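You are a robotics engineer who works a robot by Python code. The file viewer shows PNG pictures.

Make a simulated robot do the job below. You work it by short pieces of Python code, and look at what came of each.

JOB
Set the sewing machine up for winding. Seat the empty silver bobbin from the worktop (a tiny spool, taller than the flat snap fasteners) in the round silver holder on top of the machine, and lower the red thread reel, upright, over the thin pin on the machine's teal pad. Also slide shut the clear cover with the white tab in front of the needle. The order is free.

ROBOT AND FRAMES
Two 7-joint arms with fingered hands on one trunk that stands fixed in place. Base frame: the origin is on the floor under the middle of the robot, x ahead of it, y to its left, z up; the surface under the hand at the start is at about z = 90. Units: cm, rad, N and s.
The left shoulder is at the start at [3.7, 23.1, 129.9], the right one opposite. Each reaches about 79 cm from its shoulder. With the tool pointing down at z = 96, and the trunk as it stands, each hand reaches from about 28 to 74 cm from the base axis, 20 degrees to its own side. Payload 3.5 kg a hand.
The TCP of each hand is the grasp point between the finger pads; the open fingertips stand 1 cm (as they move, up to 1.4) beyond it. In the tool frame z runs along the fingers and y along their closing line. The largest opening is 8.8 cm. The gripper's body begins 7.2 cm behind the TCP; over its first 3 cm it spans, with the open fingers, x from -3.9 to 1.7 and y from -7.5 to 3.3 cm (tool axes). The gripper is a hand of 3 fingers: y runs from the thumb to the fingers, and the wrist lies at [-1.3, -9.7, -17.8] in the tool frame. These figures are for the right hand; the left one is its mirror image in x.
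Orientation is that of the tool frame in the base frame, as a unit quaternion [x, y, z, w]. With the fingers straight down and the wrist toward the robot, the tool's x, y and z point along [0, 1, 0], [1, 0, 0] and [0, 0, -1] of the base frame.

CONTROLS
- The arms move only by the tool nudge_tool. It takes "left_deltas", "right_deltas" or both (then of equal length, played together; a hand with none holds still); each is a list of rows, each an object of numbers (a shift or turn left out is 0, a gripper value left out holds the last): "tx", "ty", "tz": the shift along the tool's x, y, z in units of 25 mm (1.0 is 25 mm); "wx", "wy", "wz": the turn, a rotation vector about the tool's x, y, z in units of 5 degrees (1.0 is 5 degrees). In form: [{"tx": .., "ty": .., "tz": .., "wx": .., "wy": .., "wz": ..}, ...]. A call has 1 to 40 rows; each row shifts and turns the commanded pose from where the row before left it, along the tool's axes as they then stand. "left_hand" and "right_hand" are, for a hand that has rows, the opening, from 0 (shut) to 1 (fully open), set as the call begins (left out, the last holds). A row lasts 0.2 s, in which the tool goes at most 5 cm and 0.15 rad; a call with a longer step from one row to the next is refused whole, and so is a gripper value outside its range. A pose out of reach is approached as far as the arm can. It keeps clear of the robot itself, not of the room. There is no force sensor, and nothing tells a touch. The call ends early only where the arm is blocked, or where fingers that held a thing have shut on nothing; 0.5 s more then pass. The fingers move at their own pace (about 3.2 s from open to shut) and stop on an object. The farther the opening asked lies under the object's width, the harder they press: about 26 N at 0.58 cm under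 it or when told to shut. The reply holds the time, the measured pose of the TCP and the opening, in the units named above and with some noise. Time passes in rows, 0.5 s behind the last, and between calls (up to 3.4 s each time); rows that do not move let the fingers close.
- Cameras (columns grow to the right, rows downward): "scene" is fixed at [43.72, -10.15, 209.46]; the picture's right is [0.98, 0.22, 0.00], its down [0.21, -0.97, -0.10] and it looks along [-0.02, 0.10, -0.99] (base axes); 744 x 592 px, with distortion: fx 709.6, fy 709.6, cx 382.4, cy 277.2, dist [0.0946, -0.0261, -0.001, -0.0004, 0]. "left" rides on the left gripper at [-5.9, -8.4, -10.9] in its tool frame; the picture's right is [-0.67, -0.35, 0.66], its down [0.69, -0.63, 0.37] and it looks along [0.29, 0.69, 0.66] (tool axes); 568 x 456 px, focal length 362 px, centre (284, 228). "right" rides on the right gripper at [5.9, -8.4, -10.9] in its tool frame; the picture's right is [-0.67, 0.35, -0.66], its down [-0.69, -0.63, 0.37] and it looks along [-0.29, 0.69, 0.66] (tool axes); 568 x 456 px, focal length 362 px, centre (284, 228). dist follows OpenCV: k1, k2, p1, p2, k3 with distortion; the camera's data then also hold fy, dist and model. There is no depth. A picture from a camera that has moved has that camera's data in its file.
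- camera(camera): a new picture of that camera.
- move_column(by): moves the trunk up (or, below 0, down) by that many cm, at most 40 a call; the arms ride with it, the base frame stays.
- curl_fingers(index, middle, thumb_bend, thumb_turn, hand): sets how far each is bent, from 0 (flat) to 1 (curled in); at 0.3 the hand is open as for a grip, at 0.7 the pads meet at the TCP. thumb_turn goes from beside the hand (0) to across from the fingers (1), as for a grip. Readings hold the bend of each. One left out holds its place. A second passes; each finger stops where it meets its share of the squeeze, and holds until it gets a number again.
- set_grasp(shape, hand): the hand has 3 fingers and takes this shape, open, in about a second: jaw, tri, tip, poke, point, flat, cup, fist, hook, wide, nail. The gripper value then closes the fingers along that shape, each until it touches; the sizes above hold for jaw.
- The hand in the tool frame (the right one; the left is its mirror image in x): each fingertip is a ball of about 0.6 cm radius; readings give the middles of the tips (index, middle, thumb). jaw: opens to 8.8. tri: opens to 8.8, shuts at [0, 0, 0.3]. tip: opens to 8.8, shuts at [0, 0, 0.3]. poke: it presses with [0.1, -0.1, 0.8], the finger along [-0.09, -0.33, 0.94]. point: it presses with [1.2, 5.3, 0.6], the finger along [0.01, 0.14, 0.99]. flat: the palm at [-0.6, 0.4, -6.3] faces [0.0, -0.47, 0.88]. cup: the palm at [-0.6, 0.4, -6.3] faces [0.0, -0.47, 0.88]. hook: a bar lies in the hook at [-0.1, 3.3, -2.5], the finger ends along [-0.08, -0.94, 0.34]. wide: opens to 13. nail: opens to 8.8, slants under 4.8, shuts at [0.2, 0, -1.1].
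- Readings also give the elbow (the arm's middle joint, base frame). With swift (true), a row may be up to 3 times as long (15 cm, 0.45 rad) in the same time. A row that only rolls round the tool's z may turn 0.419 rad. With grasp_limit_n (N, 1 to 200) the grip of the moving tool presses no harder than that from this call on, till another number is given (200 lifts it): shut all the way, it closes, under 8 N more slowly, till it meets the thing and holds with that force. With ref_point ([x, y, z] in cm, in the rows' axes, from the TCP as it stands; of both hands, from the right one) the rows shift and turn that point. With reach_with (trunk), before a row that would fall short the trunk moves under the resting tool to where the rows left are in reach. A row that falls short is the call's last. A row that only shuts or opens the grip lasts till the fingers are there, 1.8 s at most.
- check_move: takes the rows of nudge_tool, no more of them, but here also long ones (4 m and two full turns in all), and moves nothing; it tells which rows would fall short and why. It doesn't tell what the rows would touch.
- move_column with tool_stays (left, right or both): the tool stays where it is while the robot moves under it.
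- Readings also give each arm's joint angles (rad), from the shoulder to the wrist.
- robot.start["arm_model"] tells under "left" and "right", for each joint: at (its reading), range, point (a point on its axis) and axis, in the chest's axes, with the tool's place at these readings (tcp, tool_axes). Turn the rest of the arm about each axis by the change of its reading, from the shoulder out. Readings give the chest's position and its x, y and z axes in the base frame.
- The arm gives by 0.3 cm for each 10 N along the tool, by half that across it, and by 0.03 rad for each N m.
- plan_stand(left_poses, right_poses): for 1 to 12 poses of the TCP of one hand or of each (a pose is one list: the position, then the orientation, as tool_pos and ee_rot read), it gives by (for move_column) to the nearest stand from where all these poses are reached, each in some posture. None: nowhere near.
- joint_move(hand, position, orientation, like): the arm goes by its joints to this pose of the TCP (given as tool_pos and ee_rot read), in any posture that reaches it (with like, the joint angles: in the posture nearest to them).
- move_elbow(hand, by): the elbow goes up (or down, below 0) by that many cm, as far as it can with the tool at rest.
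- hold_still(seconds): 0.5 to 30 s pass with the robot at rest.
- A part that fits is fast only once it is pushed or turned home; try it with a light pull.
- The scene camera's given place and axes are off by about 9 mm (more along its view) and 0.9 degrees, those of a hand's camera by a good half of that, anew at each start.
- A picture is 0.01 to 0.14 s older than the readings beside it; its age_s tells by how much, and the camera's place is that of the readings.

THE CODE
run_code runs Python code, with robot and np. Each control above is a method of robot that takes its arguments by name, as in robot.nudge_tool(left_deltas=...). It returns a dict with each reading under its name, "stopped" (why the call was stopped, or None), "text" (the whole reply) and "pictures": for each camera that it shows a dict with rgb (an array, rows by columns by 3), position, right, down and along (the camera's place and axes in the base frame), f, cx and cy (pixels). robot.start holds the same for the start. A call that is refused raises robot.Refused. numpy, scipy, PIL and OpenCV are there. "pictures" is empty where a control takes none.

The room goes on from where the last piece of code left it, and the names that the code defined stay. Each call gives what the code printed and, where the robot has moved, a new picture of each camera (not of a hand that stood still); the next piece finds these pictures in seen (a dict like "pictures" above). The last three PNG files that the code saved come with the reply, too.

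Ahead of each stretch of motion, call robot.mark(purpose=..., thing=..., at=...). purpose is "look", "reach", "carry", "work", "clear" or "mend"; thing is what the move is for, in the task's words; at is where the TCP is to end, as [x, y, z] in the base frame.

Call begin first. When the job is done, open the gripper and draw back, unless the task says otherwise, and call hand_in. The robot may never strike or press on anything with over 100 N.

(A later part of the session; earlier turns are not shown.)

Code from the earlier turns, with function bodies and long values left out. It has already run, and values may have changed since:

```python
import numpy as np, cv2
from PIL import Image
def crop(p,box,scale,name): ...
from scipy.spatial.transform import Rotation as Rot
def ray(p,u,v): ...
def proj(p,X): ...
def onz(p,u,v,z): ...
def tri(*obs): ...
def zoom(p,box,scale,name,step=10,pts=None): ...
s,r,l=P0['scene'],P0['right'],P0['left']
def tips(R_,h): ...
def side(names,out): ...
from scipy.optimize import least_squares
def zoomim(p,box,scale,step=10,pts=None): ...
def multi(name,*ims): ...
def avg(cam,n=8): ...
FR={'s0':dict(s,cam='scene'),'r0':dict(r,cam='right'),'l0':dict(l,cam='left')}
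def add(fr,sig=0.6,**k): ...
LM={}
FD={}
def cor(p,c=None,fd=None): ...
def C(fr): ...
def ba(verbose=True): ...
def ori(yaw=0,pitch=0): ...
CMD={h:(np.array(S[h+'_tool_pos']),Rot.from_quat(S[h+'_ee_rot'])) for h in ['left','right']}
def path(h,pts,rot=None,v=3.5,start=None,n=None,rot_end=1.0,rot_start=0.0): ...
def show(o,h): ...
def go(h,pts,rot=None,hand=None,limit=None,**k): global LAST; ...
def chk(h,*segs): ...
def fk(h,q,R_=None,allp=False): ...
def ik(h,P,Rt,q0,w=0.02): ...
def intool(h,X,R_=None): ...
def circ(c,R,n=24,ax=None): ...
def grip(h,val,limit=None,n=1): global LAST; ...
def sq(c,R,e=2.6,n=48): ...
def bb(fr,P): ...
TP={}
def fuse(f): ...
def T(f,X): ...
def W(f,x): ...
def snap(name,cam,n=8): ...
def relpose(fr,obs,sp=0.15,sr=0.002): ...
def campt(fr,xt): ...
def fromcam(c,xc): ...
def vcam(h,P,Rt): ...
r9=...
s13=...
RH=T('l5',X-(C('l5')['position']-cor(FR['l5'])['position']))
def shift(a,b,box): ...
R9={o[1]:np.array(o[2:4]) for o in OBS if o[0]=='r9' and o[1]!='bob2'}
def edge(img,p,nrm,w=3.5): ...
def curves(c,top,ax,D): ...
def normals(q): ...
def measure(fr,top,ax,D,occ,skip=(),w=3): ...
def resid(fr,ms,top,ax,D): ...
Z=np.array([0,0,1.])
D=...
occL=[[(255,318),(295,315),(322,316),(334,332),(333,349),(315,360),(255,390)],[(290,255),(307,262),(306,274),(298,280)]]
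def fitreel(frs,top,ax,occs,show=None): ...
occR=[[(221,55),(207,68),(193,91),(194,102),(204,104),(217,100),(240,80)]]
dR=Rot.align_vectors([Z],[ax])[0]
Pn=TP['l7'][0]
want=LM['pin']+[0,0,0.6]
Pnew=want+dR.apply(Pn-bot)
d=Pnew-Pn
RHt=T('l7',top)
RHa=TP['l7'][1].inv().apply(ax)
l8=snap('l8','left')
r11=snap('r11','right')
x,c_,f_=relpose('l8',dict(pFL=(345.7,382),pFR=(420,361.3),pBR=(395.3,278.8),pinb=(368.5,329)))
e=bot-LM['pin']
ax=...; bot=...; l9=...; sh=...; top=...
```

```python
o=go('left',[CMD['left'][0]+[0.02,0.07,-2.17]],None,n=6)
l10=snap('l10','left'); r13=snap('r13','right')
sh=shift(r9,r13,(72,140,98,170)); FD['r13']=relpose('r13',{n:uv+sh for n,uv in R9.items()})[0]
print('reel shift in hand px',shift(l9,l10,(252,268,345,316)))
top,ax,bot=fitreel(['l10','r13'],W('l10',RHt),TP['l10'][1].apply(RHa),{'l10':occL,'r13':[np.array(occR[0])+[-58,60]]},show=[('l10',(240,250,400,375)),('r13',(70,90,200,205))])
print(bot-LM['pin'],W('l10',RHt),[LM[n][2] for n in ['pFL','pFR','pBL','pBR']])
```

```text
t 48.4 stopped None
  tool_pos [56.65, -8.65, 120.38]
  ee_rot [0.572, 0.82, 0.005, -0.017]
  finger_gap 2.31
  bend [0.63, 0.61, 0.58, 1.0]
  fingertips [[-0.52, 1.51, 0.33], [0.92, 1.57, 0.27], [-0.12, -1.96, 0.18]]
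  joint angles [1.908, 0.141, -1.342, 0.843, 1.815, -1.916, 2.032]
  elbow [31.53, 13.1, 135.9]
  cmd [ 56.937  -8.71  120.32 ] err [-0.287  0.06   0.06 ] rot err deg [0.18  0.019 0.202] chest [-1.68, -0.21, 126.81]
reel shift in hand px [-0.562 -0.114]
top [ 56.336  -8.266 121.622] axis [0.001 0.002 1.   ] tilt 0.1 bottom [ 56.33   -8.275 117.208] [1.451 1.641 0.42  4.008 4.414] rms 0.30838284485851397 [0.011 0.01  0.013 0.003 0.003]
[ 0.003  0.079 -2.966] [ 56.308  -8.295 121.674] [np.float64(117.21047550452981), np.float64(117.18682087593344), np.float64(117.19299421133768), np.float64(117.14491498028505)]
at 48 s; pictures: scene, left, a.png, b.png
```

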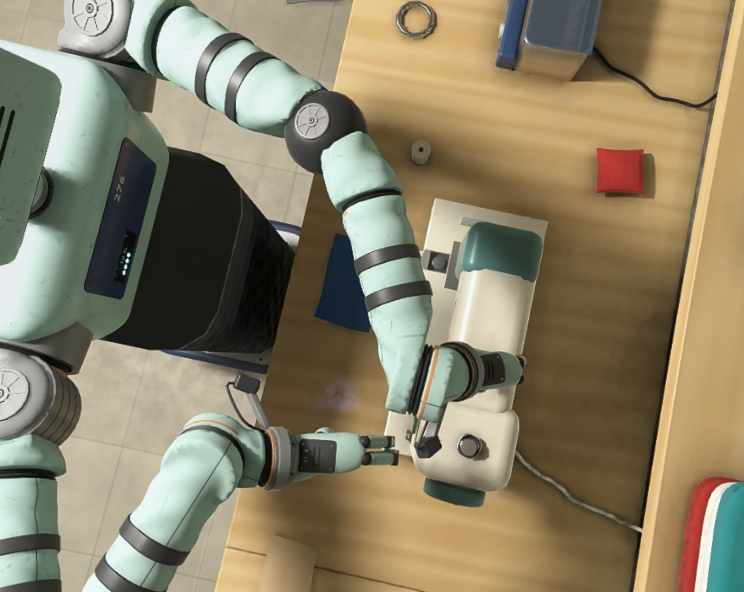

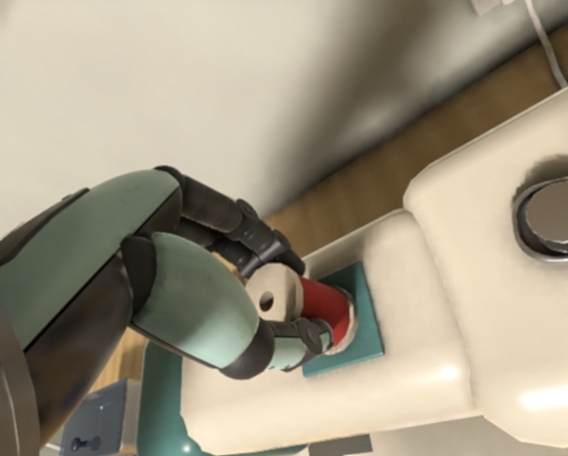

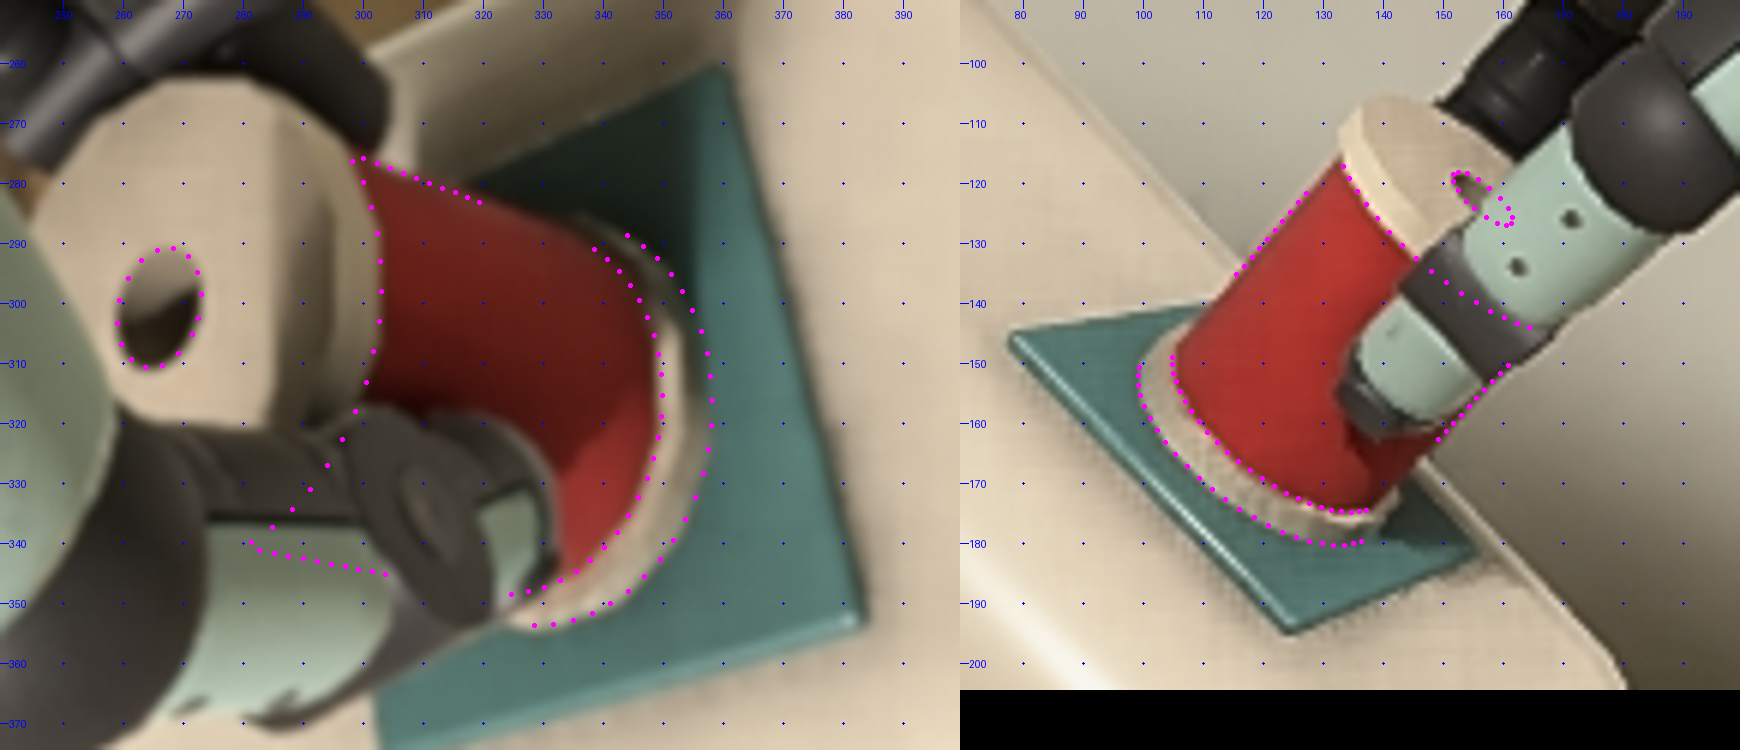

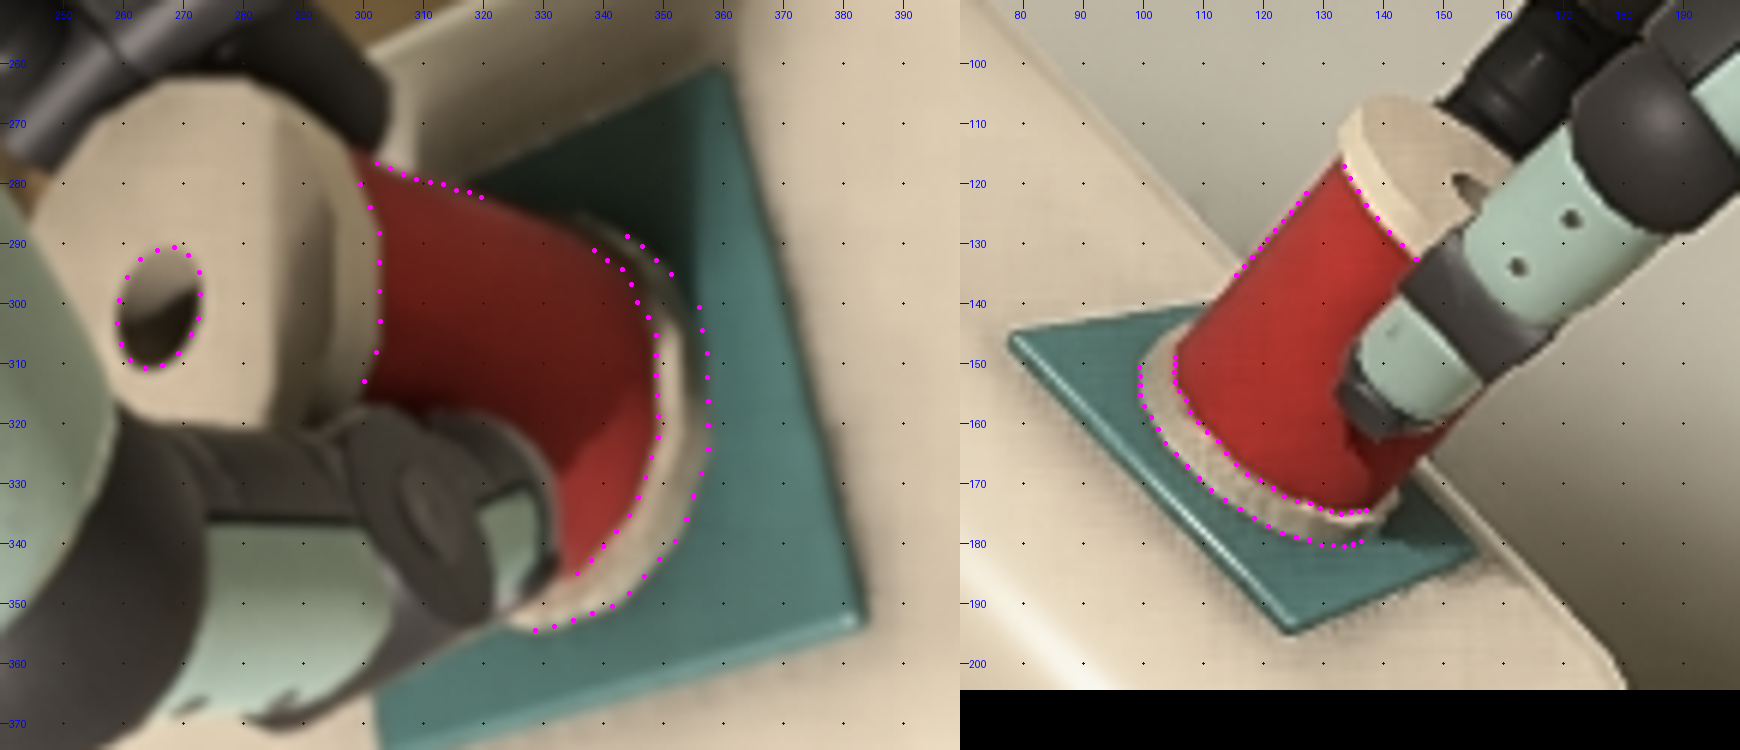

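```python
c0=CMD['left'][0]; pts=[c0+[0,0,4.5],(53,-1,129),(45,12,131)]
rows,_=path('left',pts,ori(5),rot_start=0.2); c=robot.check_move(left_deltas=rows)['text']; print(len(rows),c)
robot.mark(purpose='clear',thing='red thread reel',at=[45,12,131])
o=grip('left',0.58,n=1)
if c.startswith('every') and o['left_finger_gap']>4.3:
    o=go('left',pts,ori(5),hand=1.0,rot_start=0.2)
s16=snap('s16','scene'); r14=snap('r14','right'); l11=snap('l11','left')
multi('a.png',zoomim(r14,(70,95,250,290),5,step=20),zoomim(s16,(445,335,520,470),7,pts=[proj(C('s16'),[LM['pin'][0],LM['pin'][1],121.6])]))
dif=np.abs(s16['rgb'].astype(int)-s['rgb'].astype(int)).clip(0,85)*3; Image.fromarray(dif.astype(np.uint8)).resize((1116,888)).save('b.png')
multi('c.png',zoomim(s16,(405,235,455,285),12),zoomim(s13,(405,235,455,285),12))
```

```text
13 every row is in reach
left fingertips at the last pose, as now bent (base frame): [[46.3, 11.7, 130.8], [46.3, 13.1, 130.8], [42.9, 11.8, 130.9]]
t 49.9 stopped None
  tool_pos [56.61, -8.72, 120.2]
  ee_rot [0.573, 0.82, 0.004, -0.018]
  finger_gap 4.96
  bend [0.47, 0.47, 0.48, 1.0]
  fingertips [[-0.45, 3.07, 0.31], [0.9, 3.12, 0.36], [0.01, -3.24, 0.2]]
  joint angles [1.908, 0.141, -1.344, 0.845, 1.815, -1.916, 2.033]
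  elbow [31.53, 13.1, 135.9]
  cmd [ 56.937  -8.71  120.32 ] err [-0.327 -0.01  -0.12 ] rot err deg [0.15  0.179 0.11 ] chest [-1.62, -0.21, 126.81]
t 53.6 stopped None
  tool_pos [44.76, 11.91, 131.06]
  ee_rot [0.675, 0.738, 0.001, 0.0]
  finger_gap 8.29
  bend [0.3, 0.3, 0.34, 0.98]
  fingertips [[-0.51, 4.89, 0.19], [0.89, 5.08, 0.29], [0.04, -5.07, 0.08]]
  joint angles [1.862, 1.066, -1.117, 1.941, 2.131, -2.051, 2.046]
  elbow [26.71, 39.24, 141.77]
  cmd [ 45.  12. 131.] err [-0.24 -0.09  0.06] rot err deg [ 0.084 -0.077  0.106] chest [-1.63, -0.04, 126.88]
at 54 s; pictures: scene, left, a.png, b.png, c.png
```

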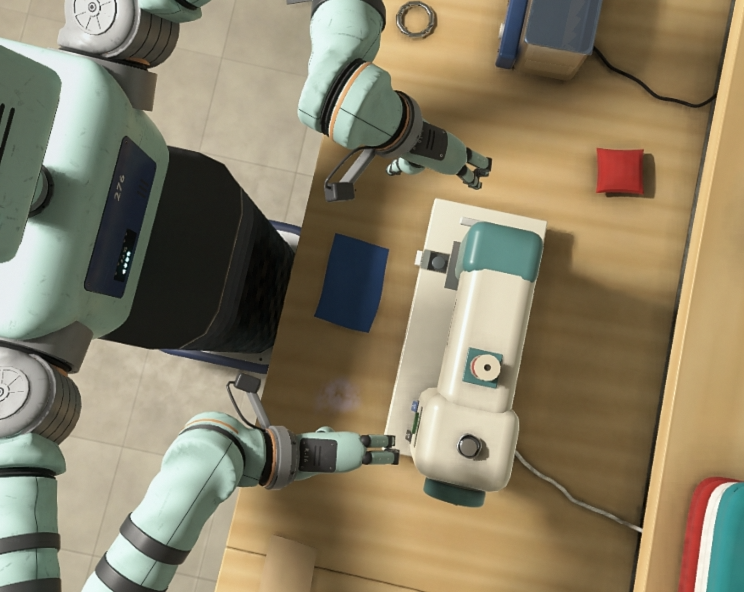

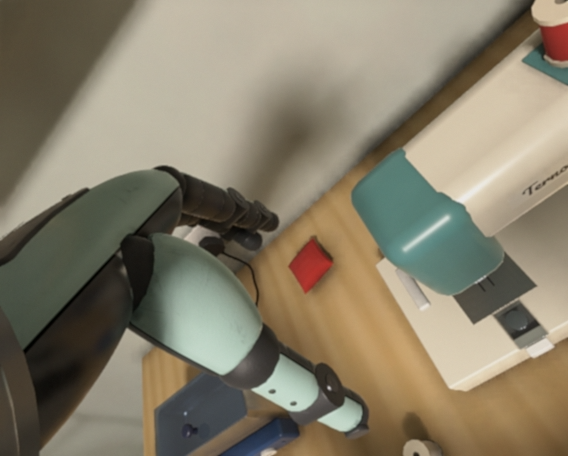

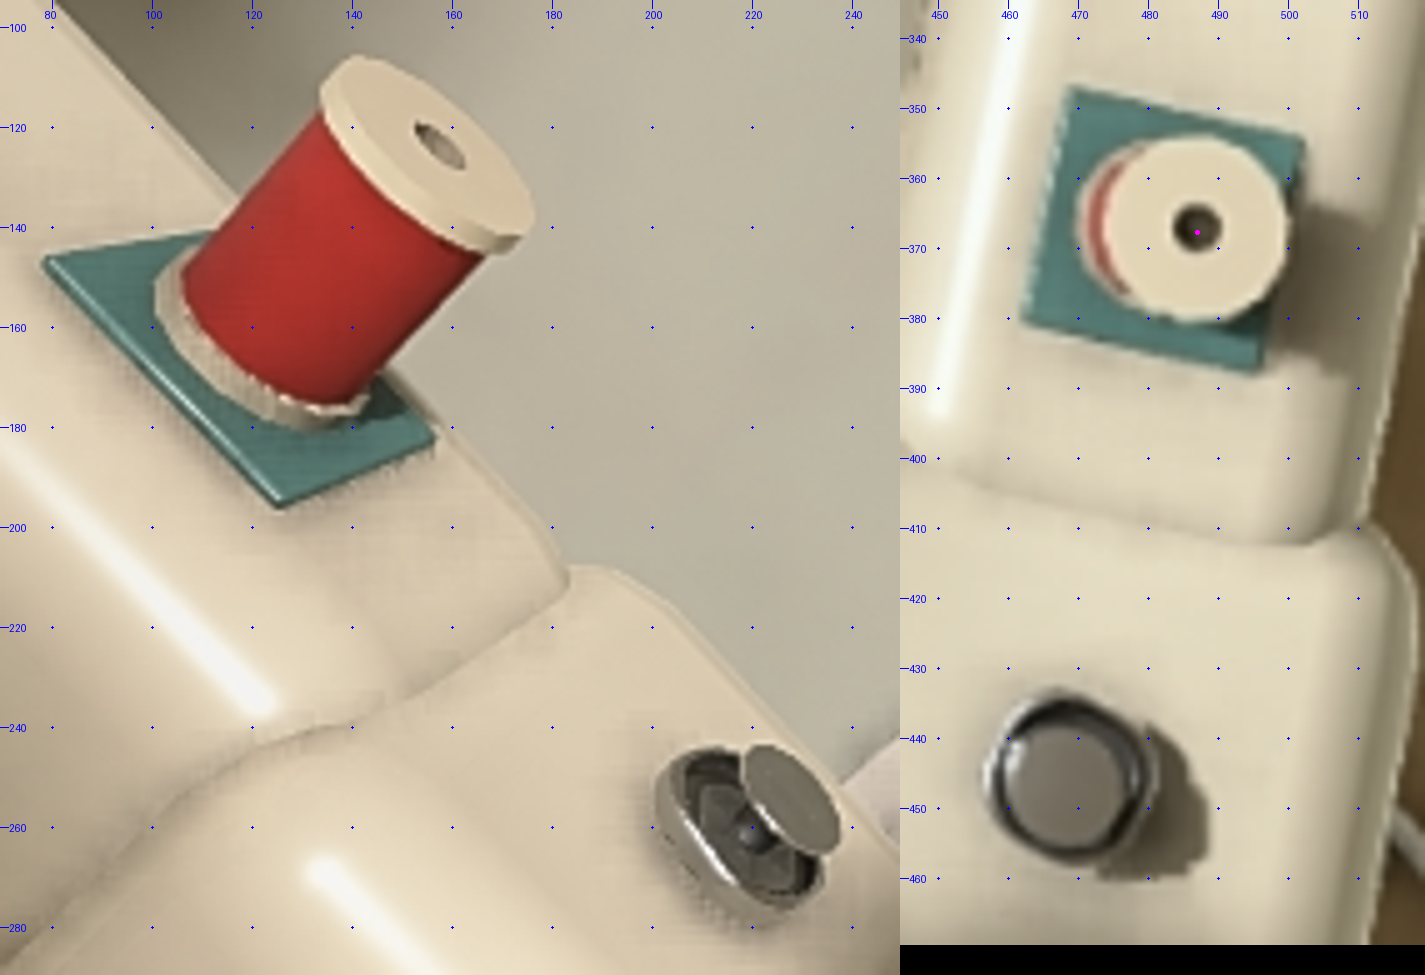

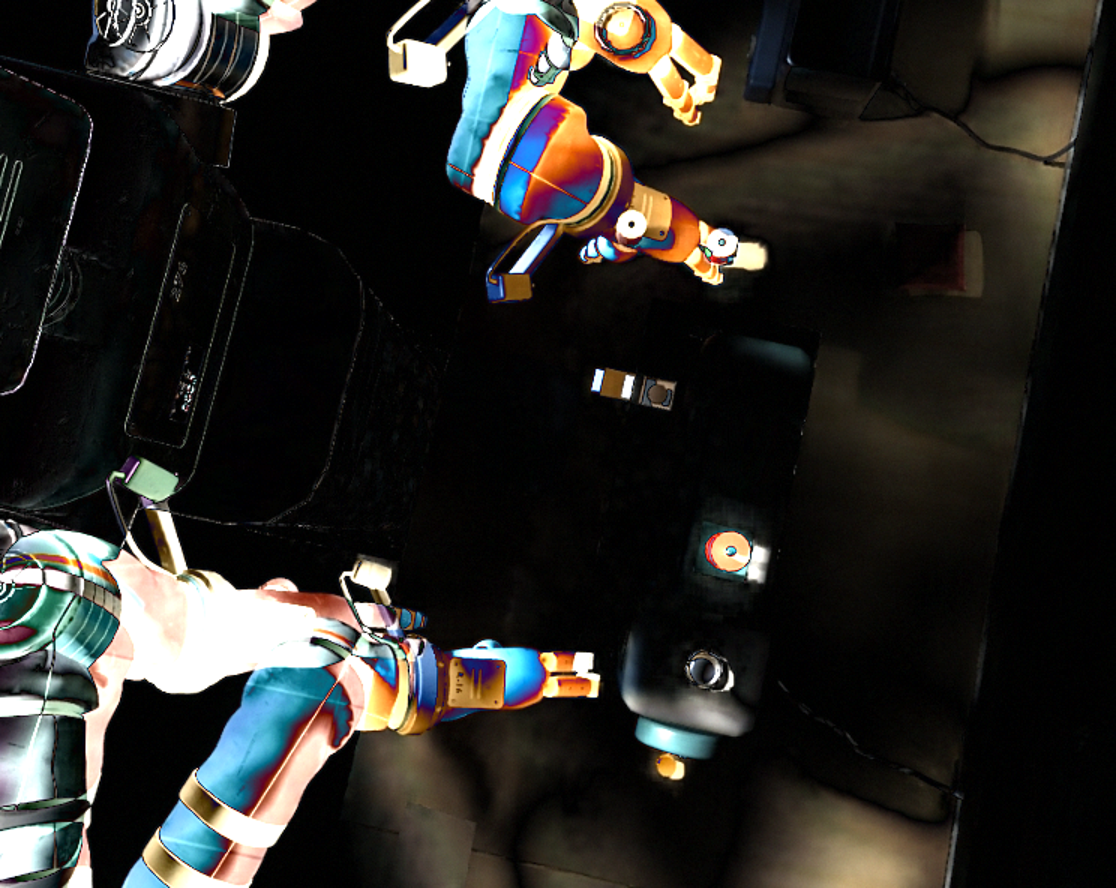

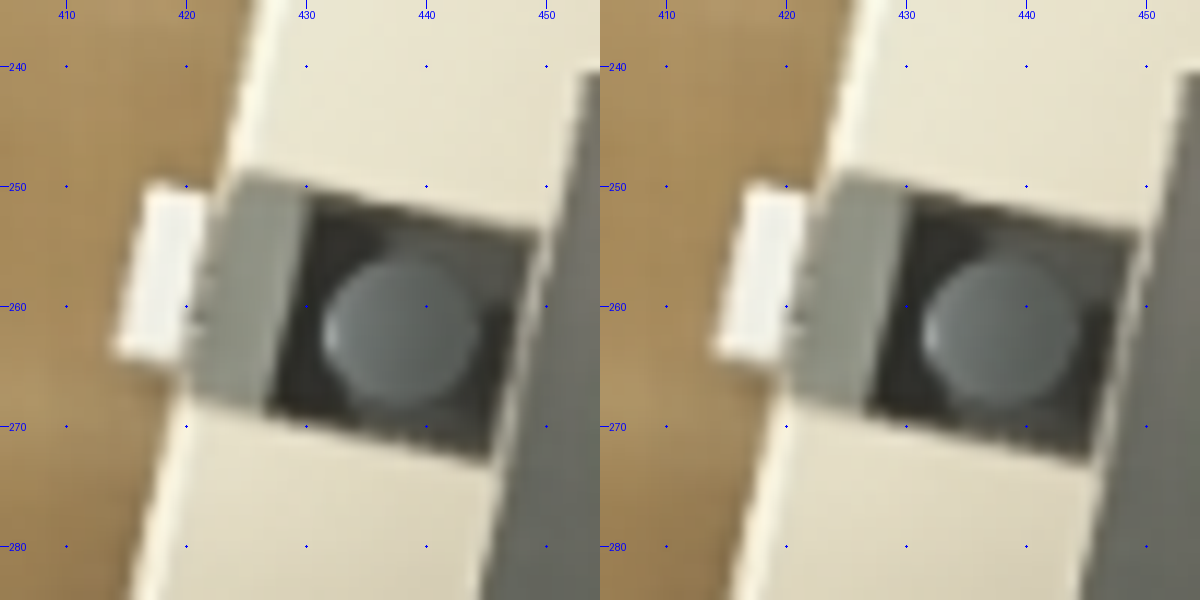

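Request:
hand_in()

```text
Handed in.
```

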